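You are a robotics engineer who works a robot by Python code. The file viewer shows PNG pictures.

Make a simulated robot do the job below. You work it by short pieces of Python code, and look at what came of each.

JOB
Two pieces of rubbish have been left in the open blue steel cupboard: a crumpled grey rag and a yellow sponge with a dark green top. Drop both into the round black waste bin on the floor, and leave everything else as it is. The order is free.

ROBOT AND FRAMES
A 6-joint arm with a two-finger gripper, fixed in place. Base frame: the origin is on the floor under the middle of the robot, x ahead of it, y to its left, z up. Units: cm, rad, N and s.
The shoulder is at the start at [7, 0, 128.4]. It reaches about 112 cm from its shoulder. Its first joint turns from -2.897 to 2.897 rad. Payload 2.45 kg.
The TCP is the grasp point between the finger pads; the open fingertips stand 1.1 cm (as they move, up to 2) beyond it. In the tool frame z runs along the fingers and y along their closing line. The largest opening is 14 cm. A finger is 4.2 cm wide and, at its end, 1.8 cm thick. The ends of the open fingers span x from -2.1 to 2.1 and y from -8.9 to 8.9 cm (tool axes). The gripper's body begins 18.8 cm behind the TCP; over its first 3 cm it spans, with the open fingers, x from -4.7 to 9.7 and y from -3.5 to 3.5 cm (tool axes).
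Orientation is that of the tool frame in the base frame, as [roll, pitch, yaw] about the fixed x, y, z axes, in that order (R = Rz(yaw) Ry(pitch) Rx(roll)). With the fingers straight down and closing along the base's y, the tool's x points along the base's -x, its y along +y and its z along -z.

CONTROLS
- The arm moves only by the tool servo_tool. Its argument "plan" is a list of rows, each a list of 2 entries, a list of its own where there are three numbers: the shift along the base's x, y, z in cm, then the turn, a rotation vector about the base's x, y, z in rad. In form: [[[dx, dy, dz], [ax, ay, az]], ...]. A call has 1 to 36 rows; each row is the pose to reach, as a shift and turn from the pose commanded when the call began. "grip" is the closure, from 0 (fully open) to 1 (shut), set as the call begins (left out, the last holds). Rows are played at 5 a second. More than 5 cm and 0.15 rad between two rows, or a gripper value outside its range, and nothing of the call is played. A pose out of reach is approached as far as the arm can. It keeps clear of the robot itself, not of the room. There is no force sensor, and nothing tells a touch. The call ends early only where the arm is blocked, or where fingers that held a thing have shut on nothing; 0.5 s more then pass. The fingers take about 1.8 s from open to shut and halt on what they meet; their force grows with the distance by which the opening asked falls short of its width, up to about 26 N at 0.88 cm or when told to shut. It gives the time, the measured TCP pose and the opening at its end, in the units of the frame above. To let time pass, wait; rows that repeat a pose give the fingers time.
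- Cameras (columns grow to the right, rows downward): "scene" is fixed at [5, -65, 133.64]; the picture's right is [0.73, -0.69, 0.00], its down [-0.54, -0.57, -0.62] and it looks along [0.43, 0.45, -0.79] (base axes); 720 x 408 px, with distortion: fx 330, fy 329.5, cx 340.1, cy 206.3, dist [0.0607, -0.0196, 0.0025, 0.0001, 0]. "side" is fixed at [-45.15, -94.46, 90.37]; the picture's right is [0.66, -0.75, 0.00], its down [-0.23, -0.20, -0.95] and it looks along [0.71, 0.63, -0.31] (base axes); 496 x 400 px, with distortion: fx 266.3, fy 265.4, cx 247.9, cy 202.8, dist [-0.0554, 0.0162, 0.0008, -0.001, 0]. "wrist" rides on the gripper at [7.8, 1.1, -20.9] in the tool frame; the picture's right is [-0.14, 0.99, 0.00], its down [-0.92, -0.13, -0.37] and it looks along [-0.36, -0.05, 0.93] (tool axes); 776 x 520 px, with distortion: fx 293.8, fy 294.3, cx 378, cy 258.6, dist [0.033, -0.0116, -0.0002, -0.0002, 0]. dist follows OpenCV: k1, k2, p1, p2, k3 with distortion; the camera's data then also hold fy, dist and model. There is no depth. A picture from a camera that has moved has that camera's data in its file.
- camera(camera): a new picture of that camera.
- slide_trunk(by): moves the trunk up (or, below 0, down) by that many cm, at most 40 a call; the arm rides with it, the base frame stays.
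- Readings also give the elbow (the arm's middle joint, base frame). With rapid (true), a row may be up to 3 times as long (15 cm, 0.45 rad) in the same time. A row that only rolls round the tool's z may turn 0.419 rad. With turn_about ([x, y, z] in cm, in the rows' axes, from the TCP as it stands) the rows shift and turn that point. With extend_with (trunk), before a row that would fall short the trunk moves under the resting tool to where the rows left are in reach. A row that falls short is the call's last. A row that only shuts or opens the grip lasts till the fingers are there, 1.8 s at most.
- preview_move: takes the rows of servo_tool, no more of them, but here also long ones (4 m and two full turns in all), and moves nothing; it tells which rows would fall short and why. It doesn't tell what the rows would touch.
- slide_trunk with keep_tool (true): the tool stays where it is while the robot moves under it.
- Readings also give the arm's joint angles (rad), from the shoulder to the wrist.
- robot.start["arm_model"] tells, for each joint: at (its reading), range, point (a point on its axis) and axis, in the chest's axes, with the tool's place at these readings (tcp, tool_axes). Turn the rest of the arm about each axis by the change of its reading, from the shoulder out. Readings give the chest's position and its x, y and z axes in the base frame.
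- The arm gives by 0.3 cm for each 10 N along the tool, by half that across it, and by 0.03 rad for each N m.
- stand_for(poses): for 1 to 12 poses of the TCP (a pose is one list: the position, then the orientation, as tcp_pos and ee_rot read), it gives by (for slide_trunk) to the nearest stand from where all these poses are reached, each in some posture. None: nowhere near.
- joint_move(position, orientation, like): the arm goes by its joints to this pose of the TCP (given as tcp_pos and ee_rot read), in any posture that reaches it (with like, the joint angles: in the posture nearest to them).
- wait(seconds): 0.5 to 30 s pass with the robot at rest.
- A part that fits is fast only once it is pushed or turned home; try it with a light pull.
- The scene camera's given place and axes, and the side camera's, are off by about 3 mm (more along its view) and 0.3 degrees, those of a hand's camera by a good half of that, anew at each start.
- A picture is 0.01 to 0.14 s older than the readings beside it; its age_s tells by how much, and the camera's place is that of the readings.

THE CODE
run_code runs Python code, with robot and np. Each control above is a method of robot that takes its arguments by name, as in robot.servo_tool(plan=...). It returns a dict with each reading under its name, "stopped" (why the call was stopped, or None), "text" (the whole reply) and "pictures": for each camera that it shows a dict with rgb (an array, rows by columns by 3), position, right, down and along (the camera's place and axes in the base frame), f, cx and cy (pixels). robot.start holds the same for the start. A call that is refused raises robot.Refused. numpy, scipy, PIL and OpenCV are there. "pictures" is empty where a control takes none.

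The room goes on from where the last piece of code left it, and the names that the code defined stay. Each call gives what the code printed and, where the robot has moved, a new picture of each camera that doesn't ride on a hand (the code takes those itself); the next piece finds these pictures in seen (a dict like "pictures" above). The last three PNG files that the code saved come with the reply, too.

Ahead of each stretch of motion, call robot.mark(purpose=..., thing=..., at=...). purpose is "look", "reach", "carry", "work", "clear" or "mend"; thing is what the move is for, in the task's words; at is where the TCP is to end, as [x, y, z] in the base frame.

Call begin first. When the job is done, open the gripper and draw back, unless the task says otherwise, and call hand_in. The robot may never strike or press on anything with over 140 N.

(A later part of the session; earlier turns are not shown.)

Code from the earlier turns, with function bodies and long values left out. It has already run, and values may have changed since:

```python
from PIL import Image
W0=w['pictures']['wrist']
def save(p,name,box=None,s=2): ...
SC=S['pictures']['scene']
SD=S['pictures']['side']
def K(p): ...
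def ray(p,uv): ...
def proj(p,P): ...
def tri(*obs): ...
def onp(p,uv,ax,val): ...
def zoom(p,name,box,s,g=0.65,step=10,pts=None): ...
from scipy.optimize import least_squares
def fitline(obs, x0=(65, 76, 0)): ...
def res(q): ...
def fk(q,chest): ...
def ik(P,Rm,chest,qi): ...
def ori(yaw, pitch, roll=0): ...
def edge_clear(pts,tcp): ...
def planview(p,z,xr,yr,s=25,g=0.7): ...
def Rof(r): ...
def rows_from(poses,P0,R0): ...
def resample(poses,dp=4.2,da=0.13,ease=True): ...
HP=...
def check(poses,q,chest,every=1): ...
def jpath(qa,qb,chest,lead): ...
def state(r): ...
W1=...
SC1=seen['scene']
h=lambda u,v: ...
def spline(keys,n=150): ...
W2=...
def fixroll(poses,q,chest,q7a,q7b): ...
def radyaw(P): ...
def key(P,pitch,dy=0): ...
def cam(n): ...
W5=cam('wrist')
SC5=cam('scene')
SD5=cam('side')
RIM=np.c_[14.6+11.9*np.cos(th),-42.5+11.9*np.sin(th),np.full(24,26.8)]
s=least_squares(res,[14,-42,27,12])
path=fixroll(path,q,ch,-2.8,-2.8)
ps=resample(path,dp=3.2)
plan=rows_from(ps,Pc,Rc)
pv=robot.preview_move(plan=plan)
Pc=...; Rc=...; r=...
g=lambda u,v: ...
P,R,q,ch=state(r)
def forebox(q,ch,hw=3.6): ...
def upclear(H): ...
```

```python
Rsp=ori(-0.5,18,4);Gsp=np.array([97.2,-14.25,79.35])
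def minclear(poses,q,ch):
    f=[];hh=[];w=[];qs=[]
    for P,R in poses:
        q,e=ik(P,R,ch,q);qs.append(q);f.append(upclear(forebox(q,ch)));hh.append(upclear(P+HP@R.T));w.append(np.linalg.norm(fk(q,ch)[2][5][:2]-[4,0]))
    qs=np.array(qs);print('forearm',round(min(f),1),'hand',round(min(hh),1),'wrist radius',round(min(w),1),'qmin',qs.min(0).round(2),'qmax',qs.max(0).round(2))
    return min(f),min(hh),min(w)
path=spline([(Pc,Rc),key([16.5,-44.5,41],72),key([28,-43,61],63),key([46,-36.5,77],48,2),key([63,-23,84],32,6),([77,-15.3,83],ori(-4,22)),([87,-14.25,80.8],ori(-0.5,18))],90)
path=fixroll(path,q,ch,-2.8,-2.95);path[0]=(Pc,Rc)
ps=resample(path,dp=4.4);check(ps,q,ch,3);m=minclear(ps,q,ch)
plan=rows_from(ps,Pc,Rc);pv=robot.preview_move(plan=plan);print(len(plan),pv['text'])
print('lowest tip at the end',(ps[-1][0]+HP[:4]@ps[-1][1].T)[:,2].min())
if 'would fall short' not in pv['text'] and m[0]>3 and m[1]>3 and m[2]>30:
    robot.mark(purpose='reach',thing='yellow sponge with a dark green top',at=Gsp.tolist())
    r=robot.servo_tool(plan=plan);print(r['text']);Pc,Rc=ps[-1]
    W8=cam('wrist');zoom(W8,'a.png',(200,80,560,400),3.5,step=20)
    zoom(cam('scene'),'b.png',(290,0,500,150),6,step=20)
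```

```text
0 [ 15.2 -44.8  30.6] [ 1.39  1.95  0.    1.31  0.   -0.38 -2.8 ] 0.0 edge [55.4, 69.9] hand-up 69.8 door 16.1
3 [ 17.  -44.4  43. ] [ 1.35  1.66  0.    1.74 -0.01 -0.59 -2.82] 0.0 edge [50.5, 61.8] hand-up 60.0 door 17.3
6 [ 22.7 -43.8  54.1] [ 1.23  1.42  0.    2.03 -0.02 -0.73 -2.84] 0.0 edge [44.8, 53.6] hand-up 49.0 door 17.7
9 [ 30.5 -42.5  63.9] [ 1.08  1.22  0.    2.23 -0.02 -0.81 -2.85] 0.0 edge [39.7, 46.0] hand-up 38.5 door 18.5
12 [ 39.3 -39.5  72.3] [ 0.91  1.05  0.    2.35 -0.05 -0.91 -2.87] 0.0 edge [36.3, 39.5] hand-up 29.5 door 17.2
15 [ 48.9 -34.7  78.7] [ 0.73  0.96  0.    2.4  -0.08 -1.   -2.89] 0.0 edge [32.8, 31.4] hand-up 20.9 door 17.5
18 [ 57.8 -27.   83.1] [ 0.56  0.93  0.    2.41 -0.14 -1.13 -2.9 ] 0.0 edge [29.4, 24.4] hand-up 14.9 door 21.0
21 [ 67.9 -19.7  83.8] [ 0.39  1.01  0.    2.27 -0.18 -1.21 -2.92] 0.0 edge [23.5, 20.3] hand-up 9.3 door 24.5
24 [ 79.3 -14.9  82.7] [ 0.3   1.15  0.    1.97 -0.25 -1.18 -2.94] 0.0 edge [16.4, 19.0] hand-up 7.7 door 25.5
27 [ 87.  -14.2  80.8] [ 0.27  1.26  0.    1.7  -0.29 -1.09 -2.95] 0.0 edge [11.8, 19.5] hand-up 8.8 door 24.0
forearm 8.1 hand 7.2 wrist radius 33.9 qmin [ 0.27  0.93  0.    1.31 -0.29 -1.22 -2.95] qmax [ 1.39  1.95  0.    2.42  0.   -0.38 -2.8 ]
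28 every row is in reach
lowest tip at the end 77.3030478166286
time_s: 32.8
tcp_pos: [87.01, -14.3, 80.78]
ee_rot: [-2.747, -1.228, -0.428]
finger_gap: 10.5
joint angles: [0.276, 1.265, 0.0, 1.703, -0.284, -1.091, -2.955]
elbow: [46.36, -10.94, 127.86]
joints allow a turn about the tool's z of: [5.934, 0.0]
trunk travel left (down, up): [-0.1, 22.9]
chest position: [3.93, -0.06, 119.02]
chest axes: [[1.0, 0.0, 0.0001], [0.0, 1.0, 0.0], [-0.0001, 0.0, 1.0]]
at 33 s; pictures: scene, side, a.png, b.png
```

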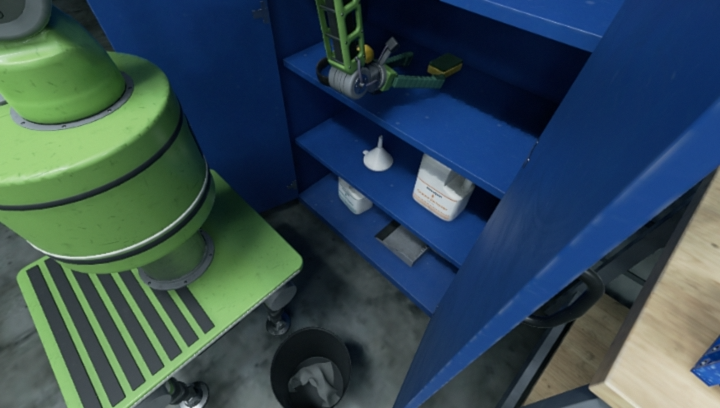

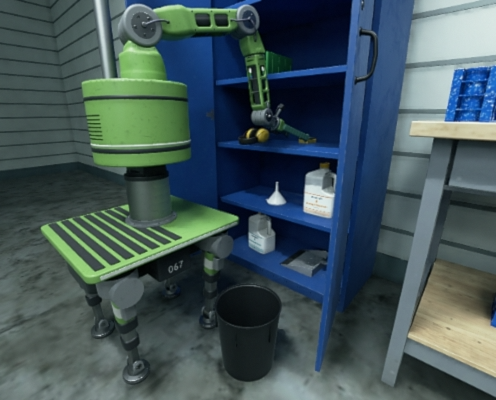

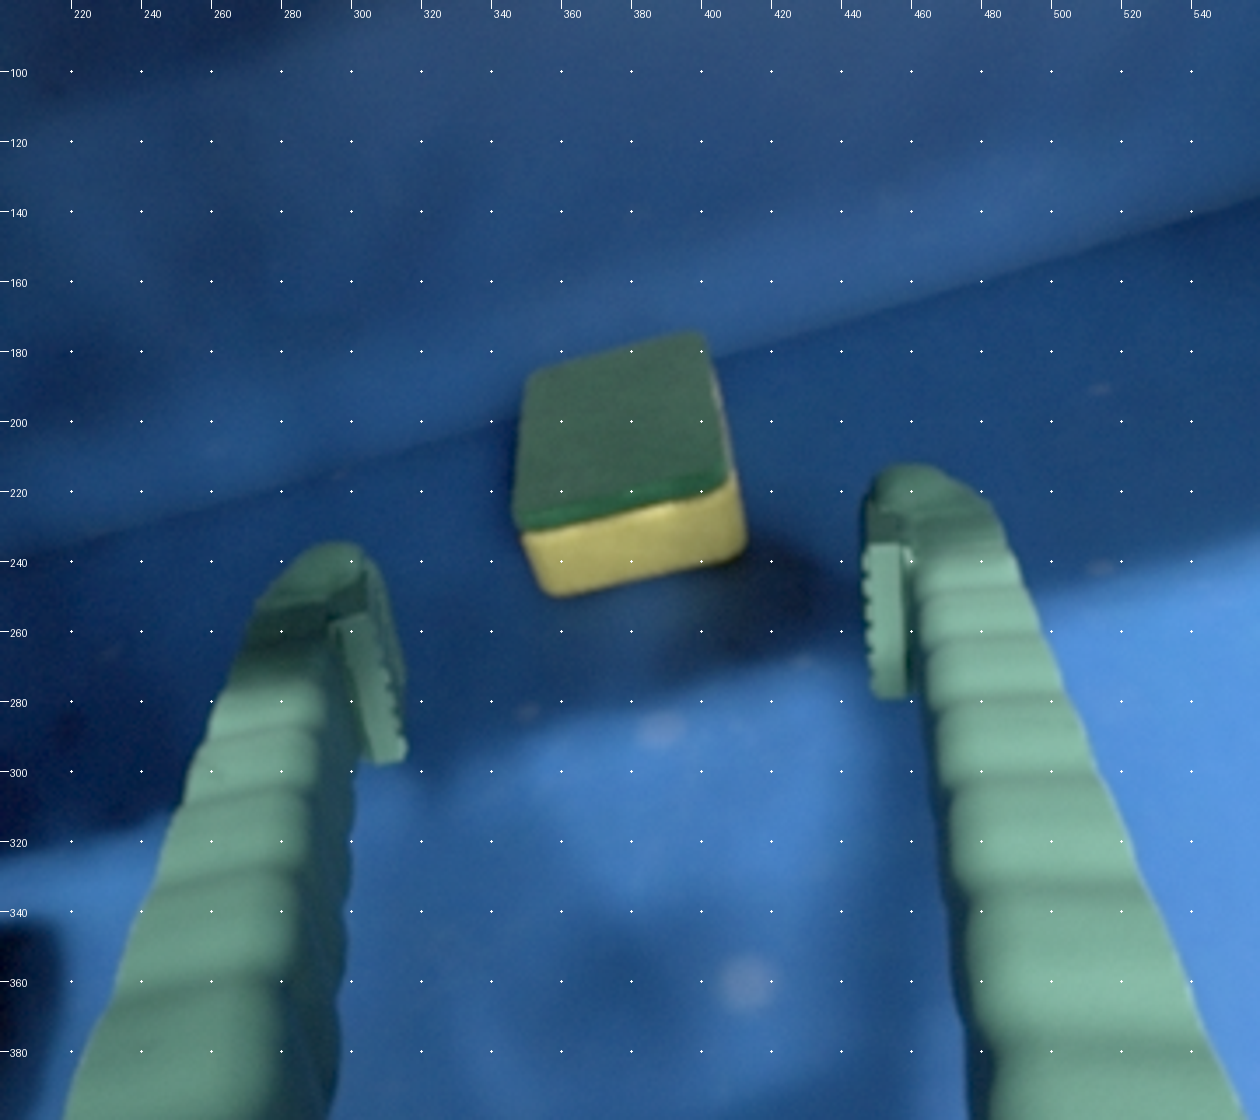

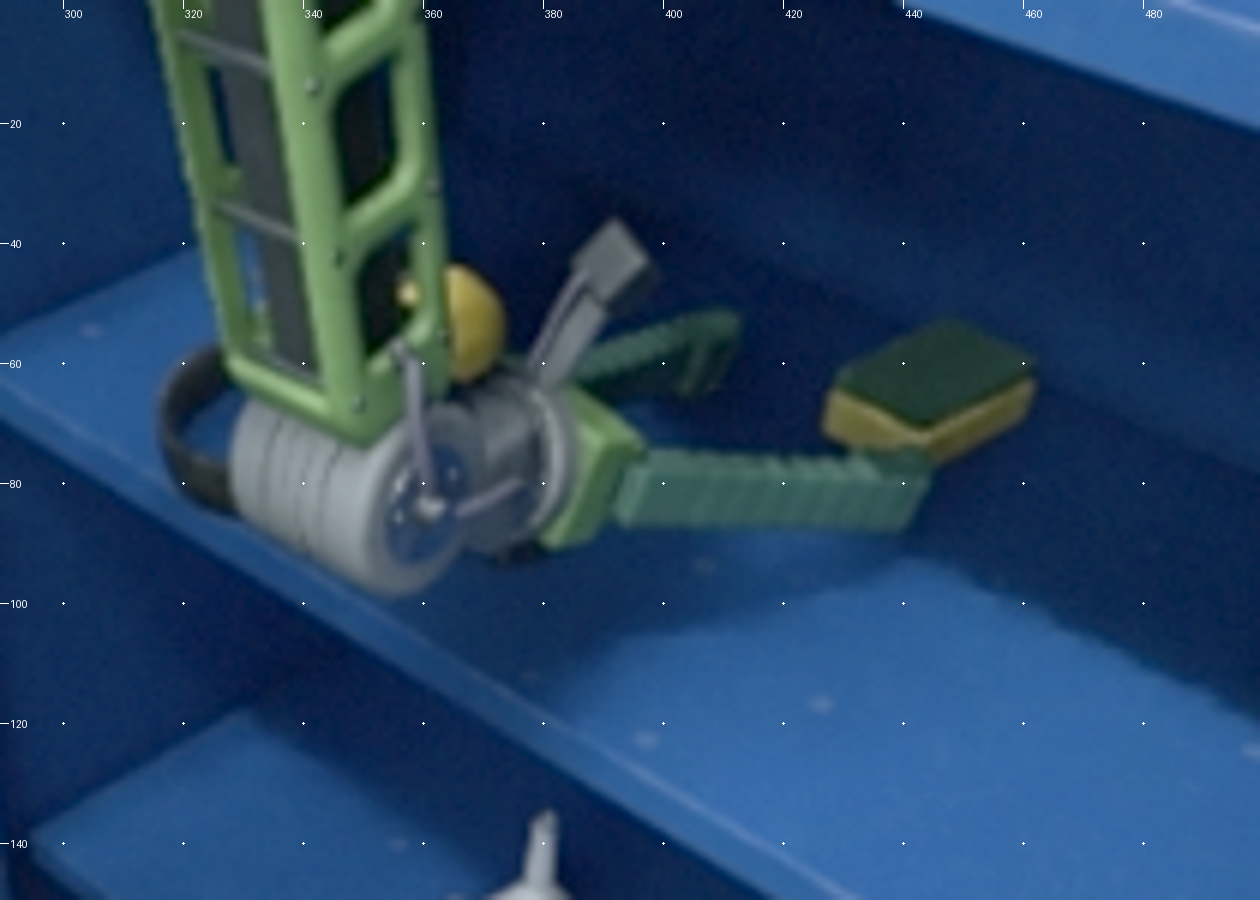

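```python
cs=np.array([onp(W8,uv,2,79.1) for uv in [(346,227),(407,213.5),(401,173.5),(350,186)]]);print(cs,cs.mean(0))
print(onp(W8,(356,251),2,76),onp(W8,(413.5,238),2,76))
P,R,q,ch=state(r)
Gsp=np.array([97.4,-14.3,79.2]);Rsp=ori(-0.5,17.5,4)
ps=resample(spline([(Pc,Rc),([92.5,-14.28,79.8],ori(-0.5,17.8,4.8)),(Gsp,Rsp)],20),dp=2.8)
m=minclear(ps,q,ch)
plan=rows_from(ps,Pc,Rc);pv=robot.preview_move(plan=plan);print(len(plan),pv['text'])
if 'would fall short' not in pv['text'] and m[0]>2.5 and abs(cs.mean(0)[1]+14.4)<0.8 and abs(cs.mean(0)[0]-99)<1.5:
    robot.mark(purpose='reach',thing='yellow sponge with a dark green top',at=Gsp.tolist())
    r=robot.servo_tool(plan=plan);print(r['text']);Pc,Rc=ps[-1]
    if r['stopped'] is None:
        r=robot.servo_tool(plan=[[[0,0,0],[0,0,0]]],grip=0.68);print(r['text'])
    W9=cam('wrist');zoom(W9,'a.png',(200,80,560,400),3.5,step=20)
    zoom(cam('scene'),'b.png',(290,0,500,150),6,step=20)
```

```text
[[ 94.95 -11.29  79.1 ]
 [ 94.26 -17.58  79.1 ]
 [103.42 -18.43  79.1 ]
 [104.17 -11.91  79.1 ]] [ 99.2    -14.8025  79.1   ]
[ 94.74 -11.35  76.  ] [ 94.26 -17.65  76.  ]
forearm 2.9 hand 9.0 wrist radius 55.5 qmin [ 0.23  1.28  0.    1.3  -0.28 -1.06 -2.97] qmax [ 0.27  1.41  0.    1.66 -0.28 -0.84 -2.95]
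6 every row is in reach
time_s: 34.5
tcp_pos: [97.21, -14.23, 79.27]
ee_rot: [-2.911, -1.255, -0.246]
finger_gap: 10.5
joint angles: [0.232, 1.4, 0.0, 1.311, -0.29, -0.846, -2.943]
elbow: [47.59, -9.6, 122.21]
joints allow a turn about the tool's z of: [5.934, 0.0]
trunk travel left (down, up): [-0.1, 22.9]
chest position: [3.93, -0.06, 119.02]
chest axes: [[1.0, 0.0, 0.0001], [0.0, 1.0, 0.0], [-0.0001, 0.0, 1.0]]
time_s: 35.8
tcp_pos: [97.18, -14.21, 79.35]
ee_rot: [-2.923, -1.259, -0.238]
finger_gap: 4.71
joint angles: [0.23, 1.401, 0.0, 1.311, -0.286, -0.852, -2.948]
elbow: [47.59, -9.6, 122.21]
joints allow a turn about the tool's z of: [5.934, 0.0]
trunk travel left (down, up): [-0.1, 22.9]
chest position: [3.92, -0.06, 119.02]
chest axes: [[1.0, 0.0, 0.0002], [0.0, 1.0, 0.0], [-0.0002, 0.0, 1.0]]
at 36 s; pictures: scene, side, a.png, b.png
```

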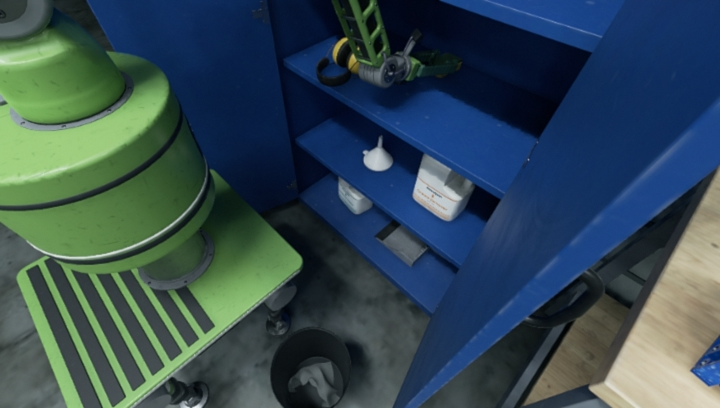

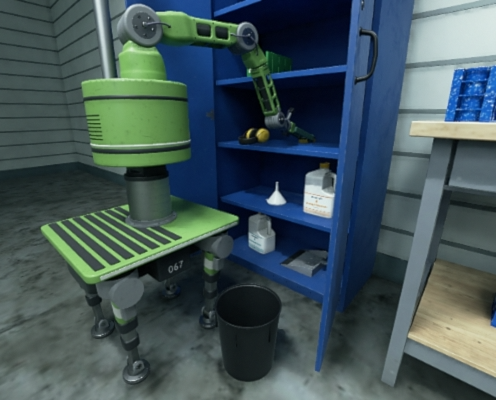

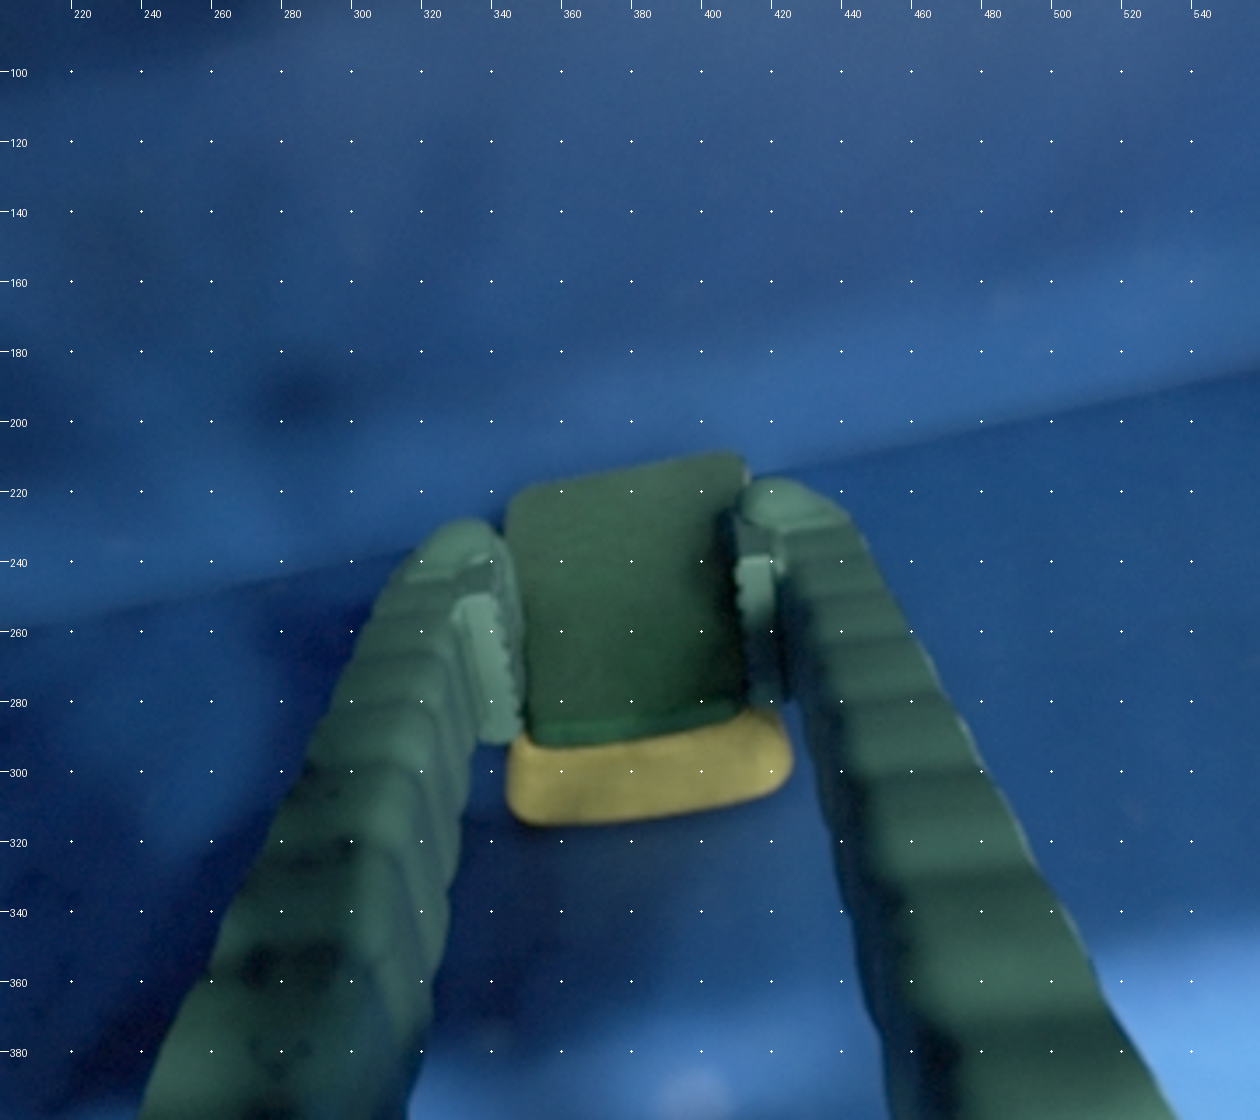

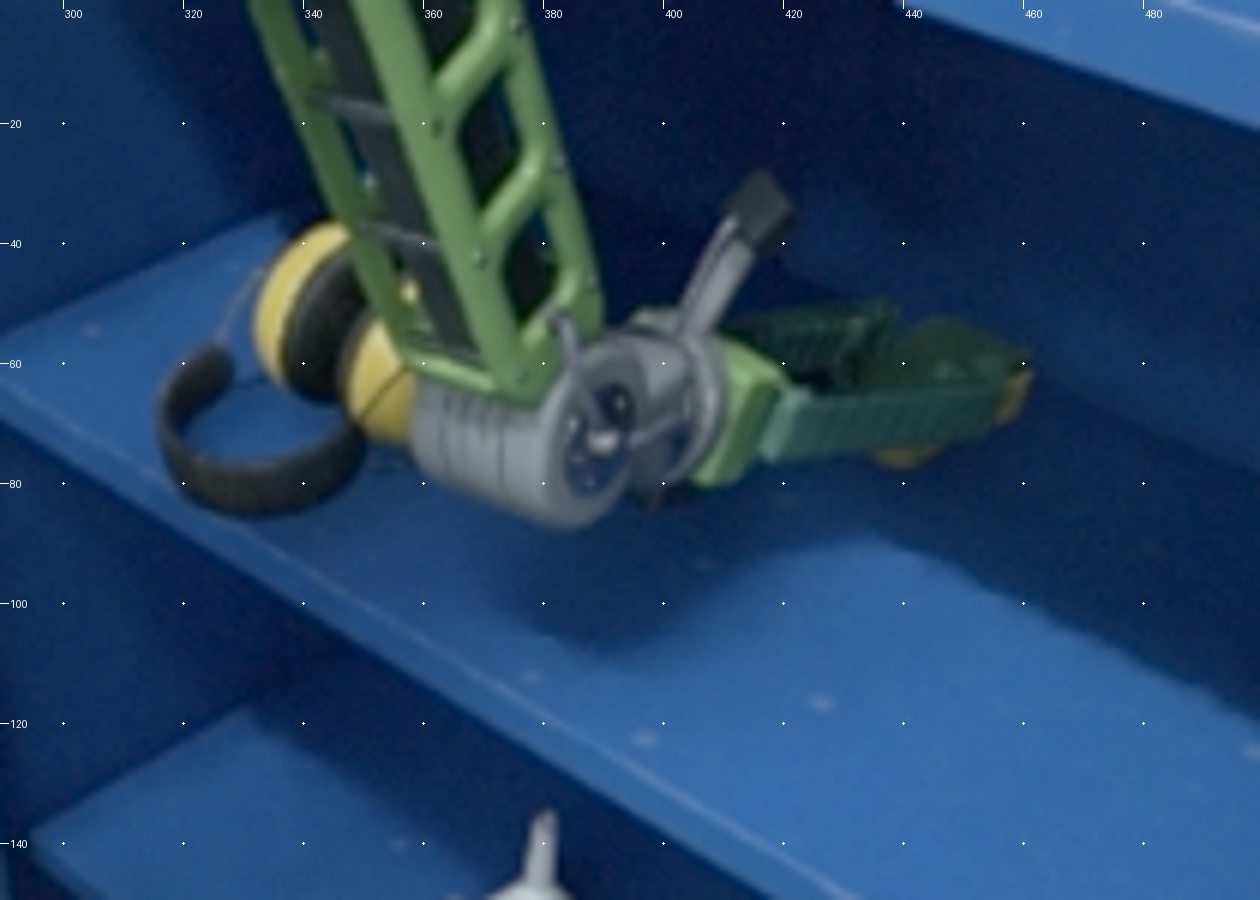

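```python
P,R,q,ch=state(r)
path=spline([(Pc,Rc),([95.3,-14.3,81.2],ori(-0.5,15.5)),([88,-14.6,83.5],ori(-1.5,17)),([77,-16.5,85.3],ori(-5,22)),key([62,-24,85.5],31,6),key([46,-36.5,77],48,2),key([28,-42.5,61],63),key([16.5,-42.7,42],71),key([14.6,-42.7,31],74)],110)
path=fixroll(path,q,ch,-2.955,-2.8);path[0]=(Pc,Rc)
ps=resample(path,dp=4.2);m=minclear(ps,q,ch)
plan=rows_from(ps,Pc,Rc);pv=robot.preview_move(plan=plan);print(len(plan),pv['text'])
if 'would fall short' not in pv['text'] and m[0]>2.7 and m[1]>3 and m[2]>30:
    robot.mark(purpose='carry',thing='yellow sponge with a dark green top',at=[14.6,-42.7,31])
    r=robot.servo_tool(plan=plan);print(r['text']);Pc,Rc=ps[-1]
    save(cam('wrist'),'a.png',None,1.5)
```

```text
forearm 3.4 hand 5.0 wrist radius 33.5 qmin [ 0.23  0.9   0.    1.38 -0.28 -1.22 -2.95] qmax [ 1.39  1.94  0.    2.44  0.   -0.46 -2.8 ]
31 every row is in reach
time_s: 42.4
tcp_pos: [14.74, -42.67, 30.66]
ee_rot: [-3.048, -0.261, -1.743]
finger_gap: 4.67
joint angles: [1.391, 1.95, 0.0, 1.363, 0.0, -0.449, -2.803]
elbow: [13.42, -36.57, 99.85]
joints allow a turn about the tool's z of: [5.76, -0.175]
trunk travel left (down, up): [-0.1, 22.9]
chest position: [3.94, -0.07, 119.02]
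chest axes: [[1.0, 0.0, 0.0], [0.0, 1.0, 0.0001], [0.0, -0.0001, 1.0]]
at 42 s; pictures: scene, side, a.png
```

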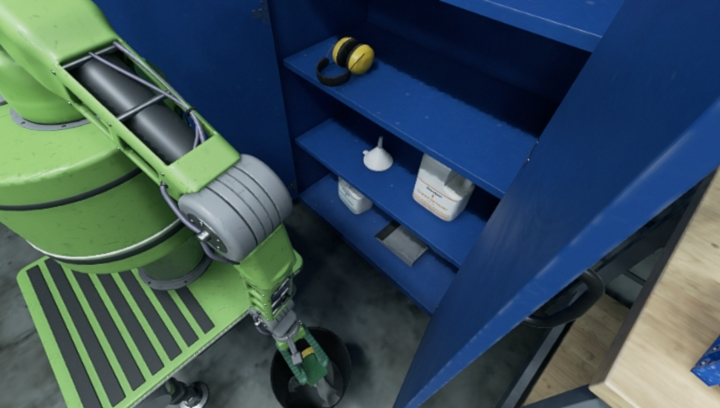

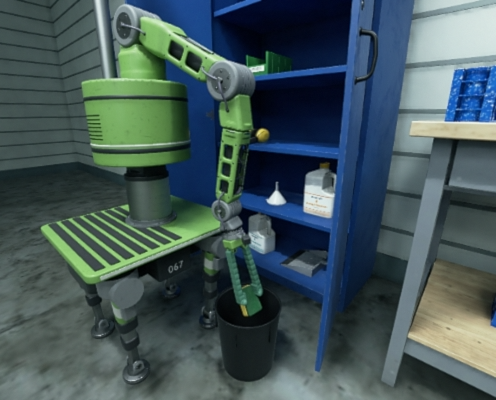

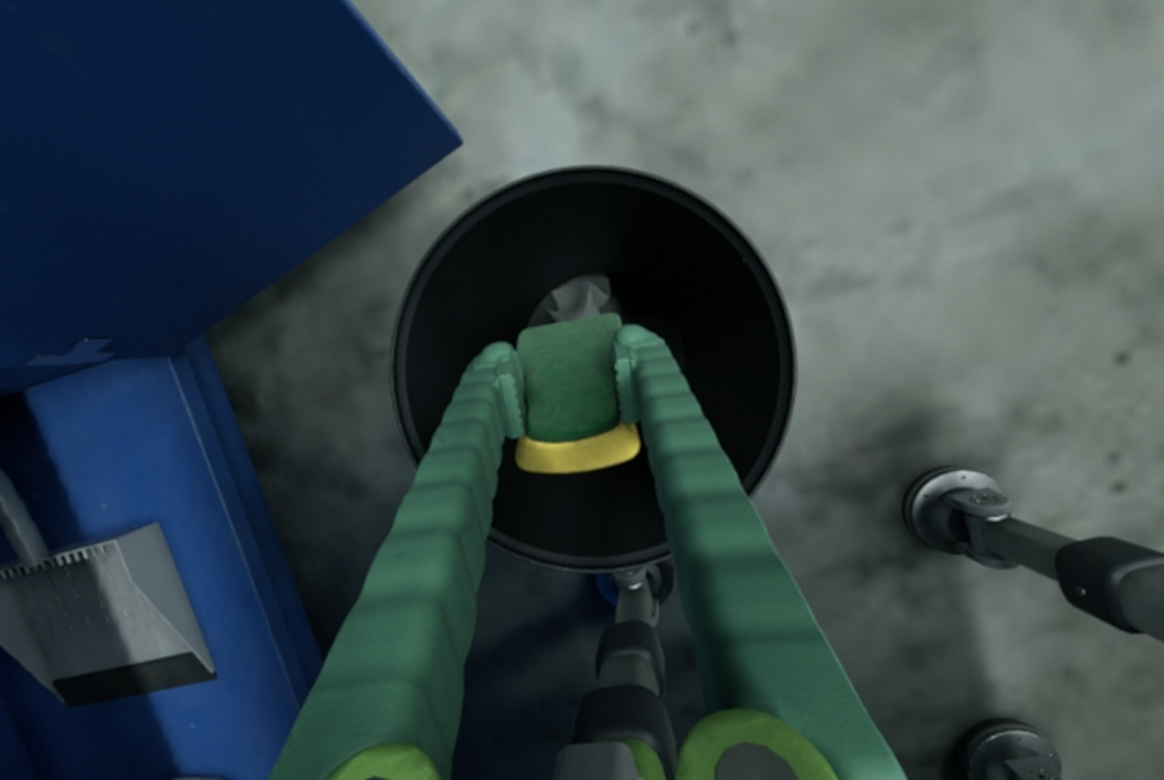

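```python
end=np.array([15,-44,58.])
ps=resample(spline([(Pc,Rc),(end,Rc)],10),dp=4.2);plan=rows_from(ps,Pc,Rc)
pv=robot.preview_move(plan=plan);print(pv['text'])
robot.mark(purpose='clear',thing='yellow sponge with a dark green top',at=end.tolist())
r=robot.servo_tool(plan=[[[0,0,0],[0,0,0]]],grip=0)
if 'would fall short' not in pv['text']:
    r=robot.servo_tool(plan=plan);Pc,Rc=ps[-1]
print(r['text'])
zoom(cam('wrist'),'a.png',(270,120,530,340),4.5,step=40,pts=RIM)
a=cam('scene');b=cam('side')
Image.fromarray(np.vstack([np.asarray(SC['rgb']),np.asarray(a['rgb'])]).astype(np.uint8)).resize((1080,1224)).save('b.png')
Image.fromarray(np.hstack([np.asarray(SD['rgb']),np.asarray(b['rgb'])]).astype(np.uint8)).resize((1686,680)).save('c.png')
```

```text
every row is in reach
time_s: 46.4
tcp_pos: [15.31, -44.03, 57.94]
ee_rot: [-3.048, -0.261, -1.743]
finger_gap: 13.97
joint angles: [1.384, 1.283, 0.0, 2.093, 0.005, -0.513, -2.801]
elbow: [14.62, -40.44, 127.18]
joints allow a turn about the tool's z of: [5.76, -0.175]
trunk travel left (down, up): [-0.1, 22.9]
chest position: [3.95, -0.06, 119.02]
chest axes: [[1.0, 0.0, -0.0001], [0.0, 1.0, 0.0], [0.0001, 0.0, 1.0]]
at 46 s; pictures: scene, side, a.png, b.png, c.png
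```

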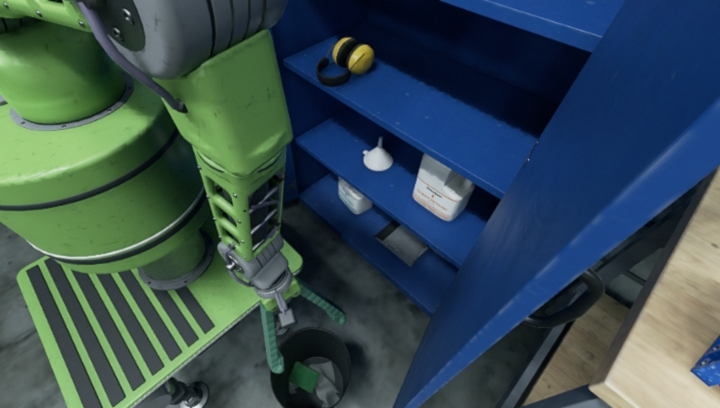

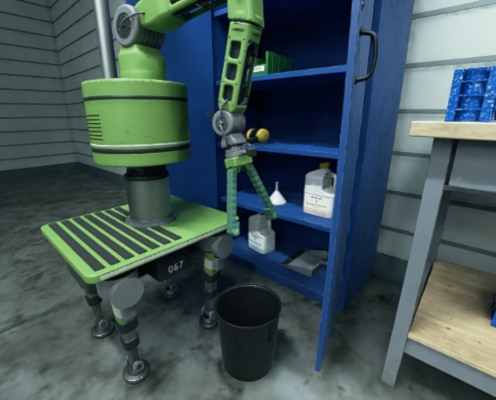

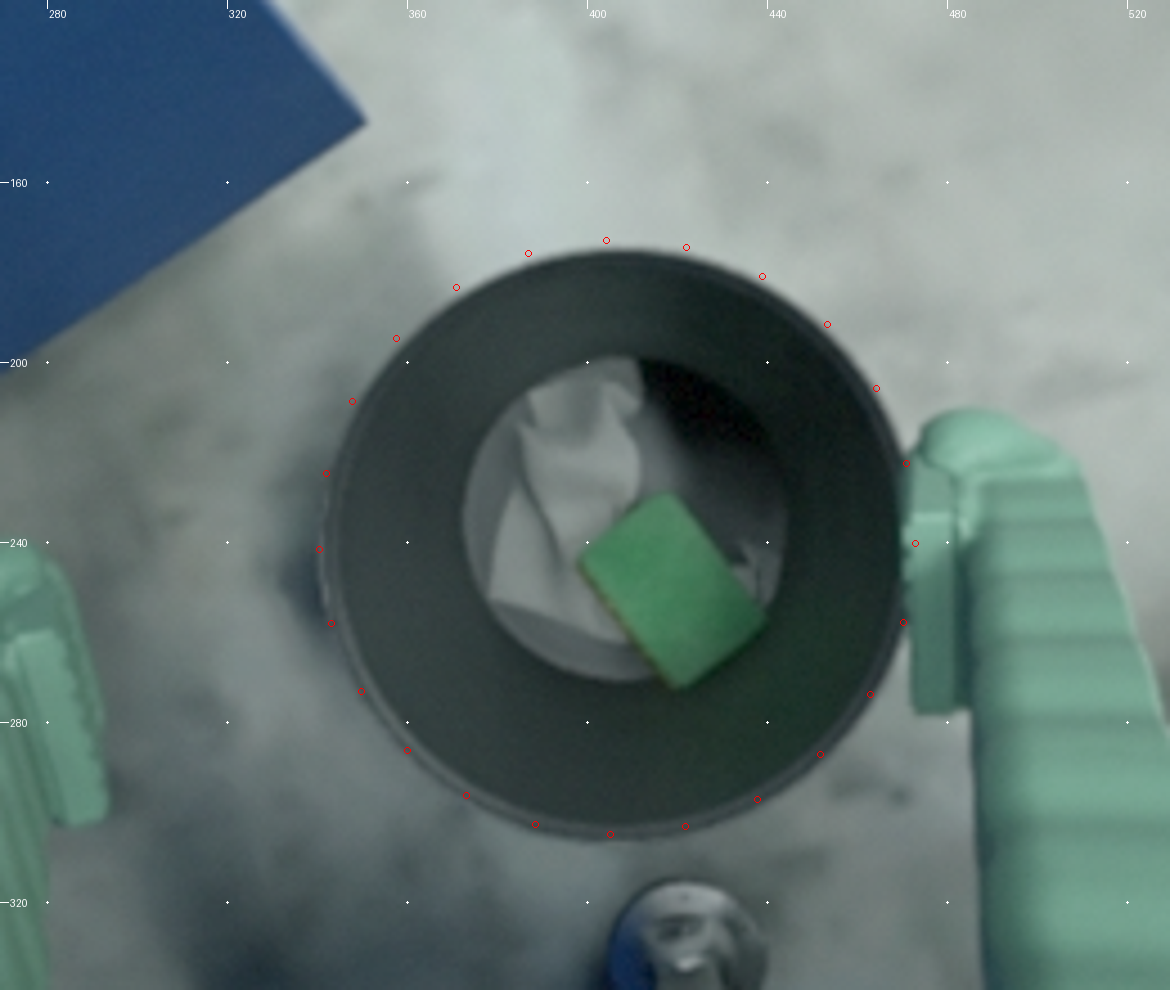

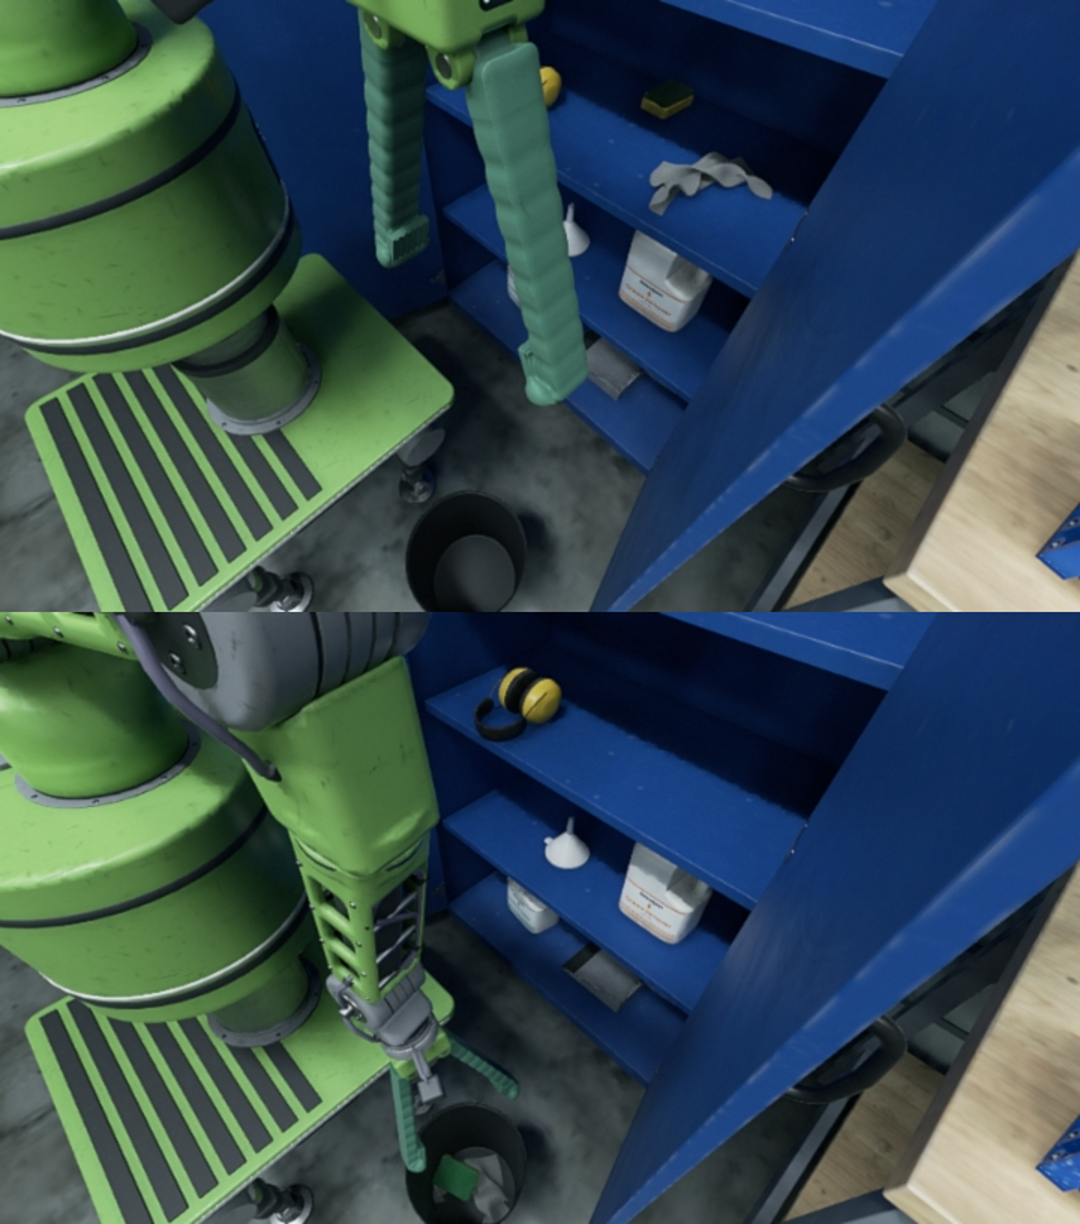

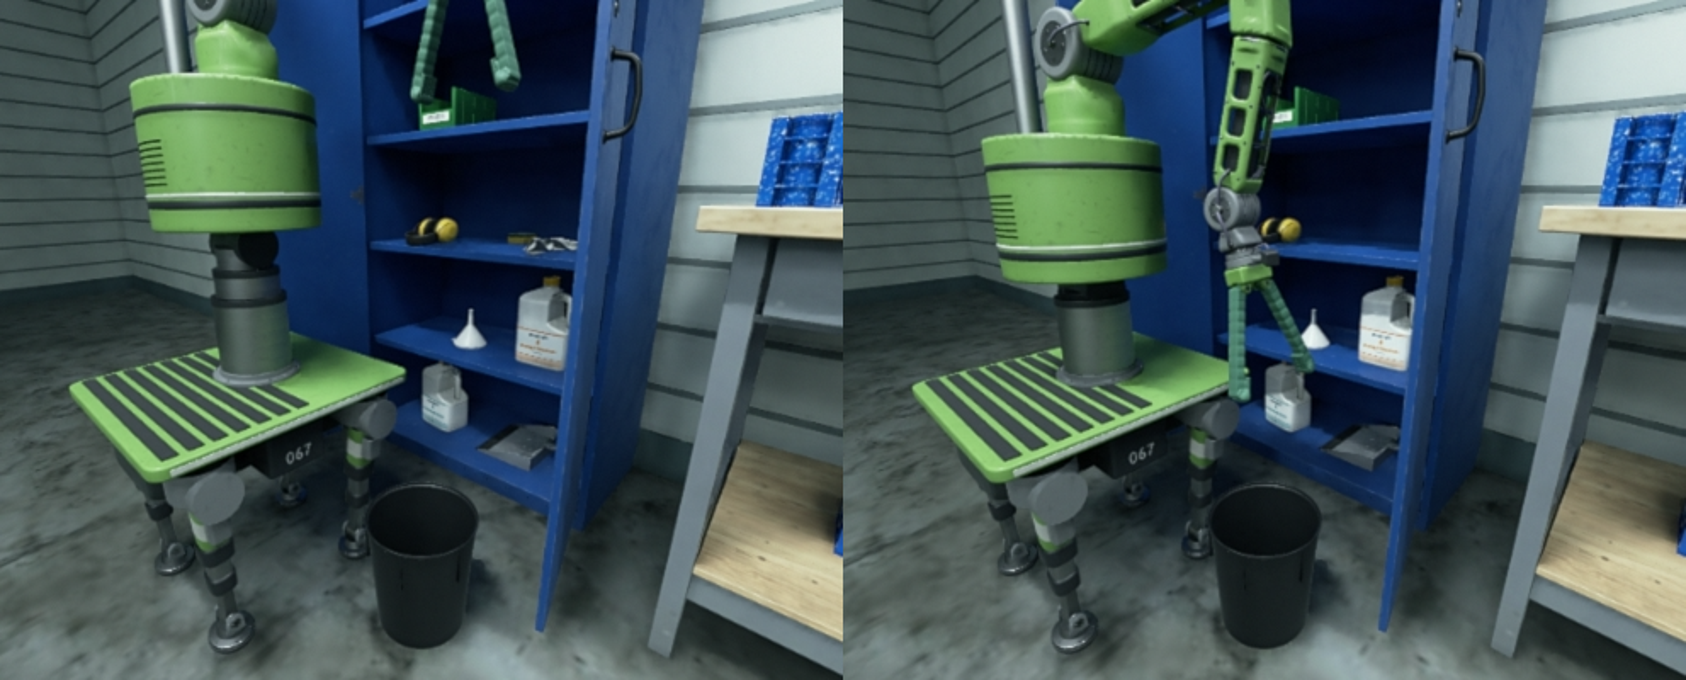

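Request:
hand_in()

```text
Handed in.
```

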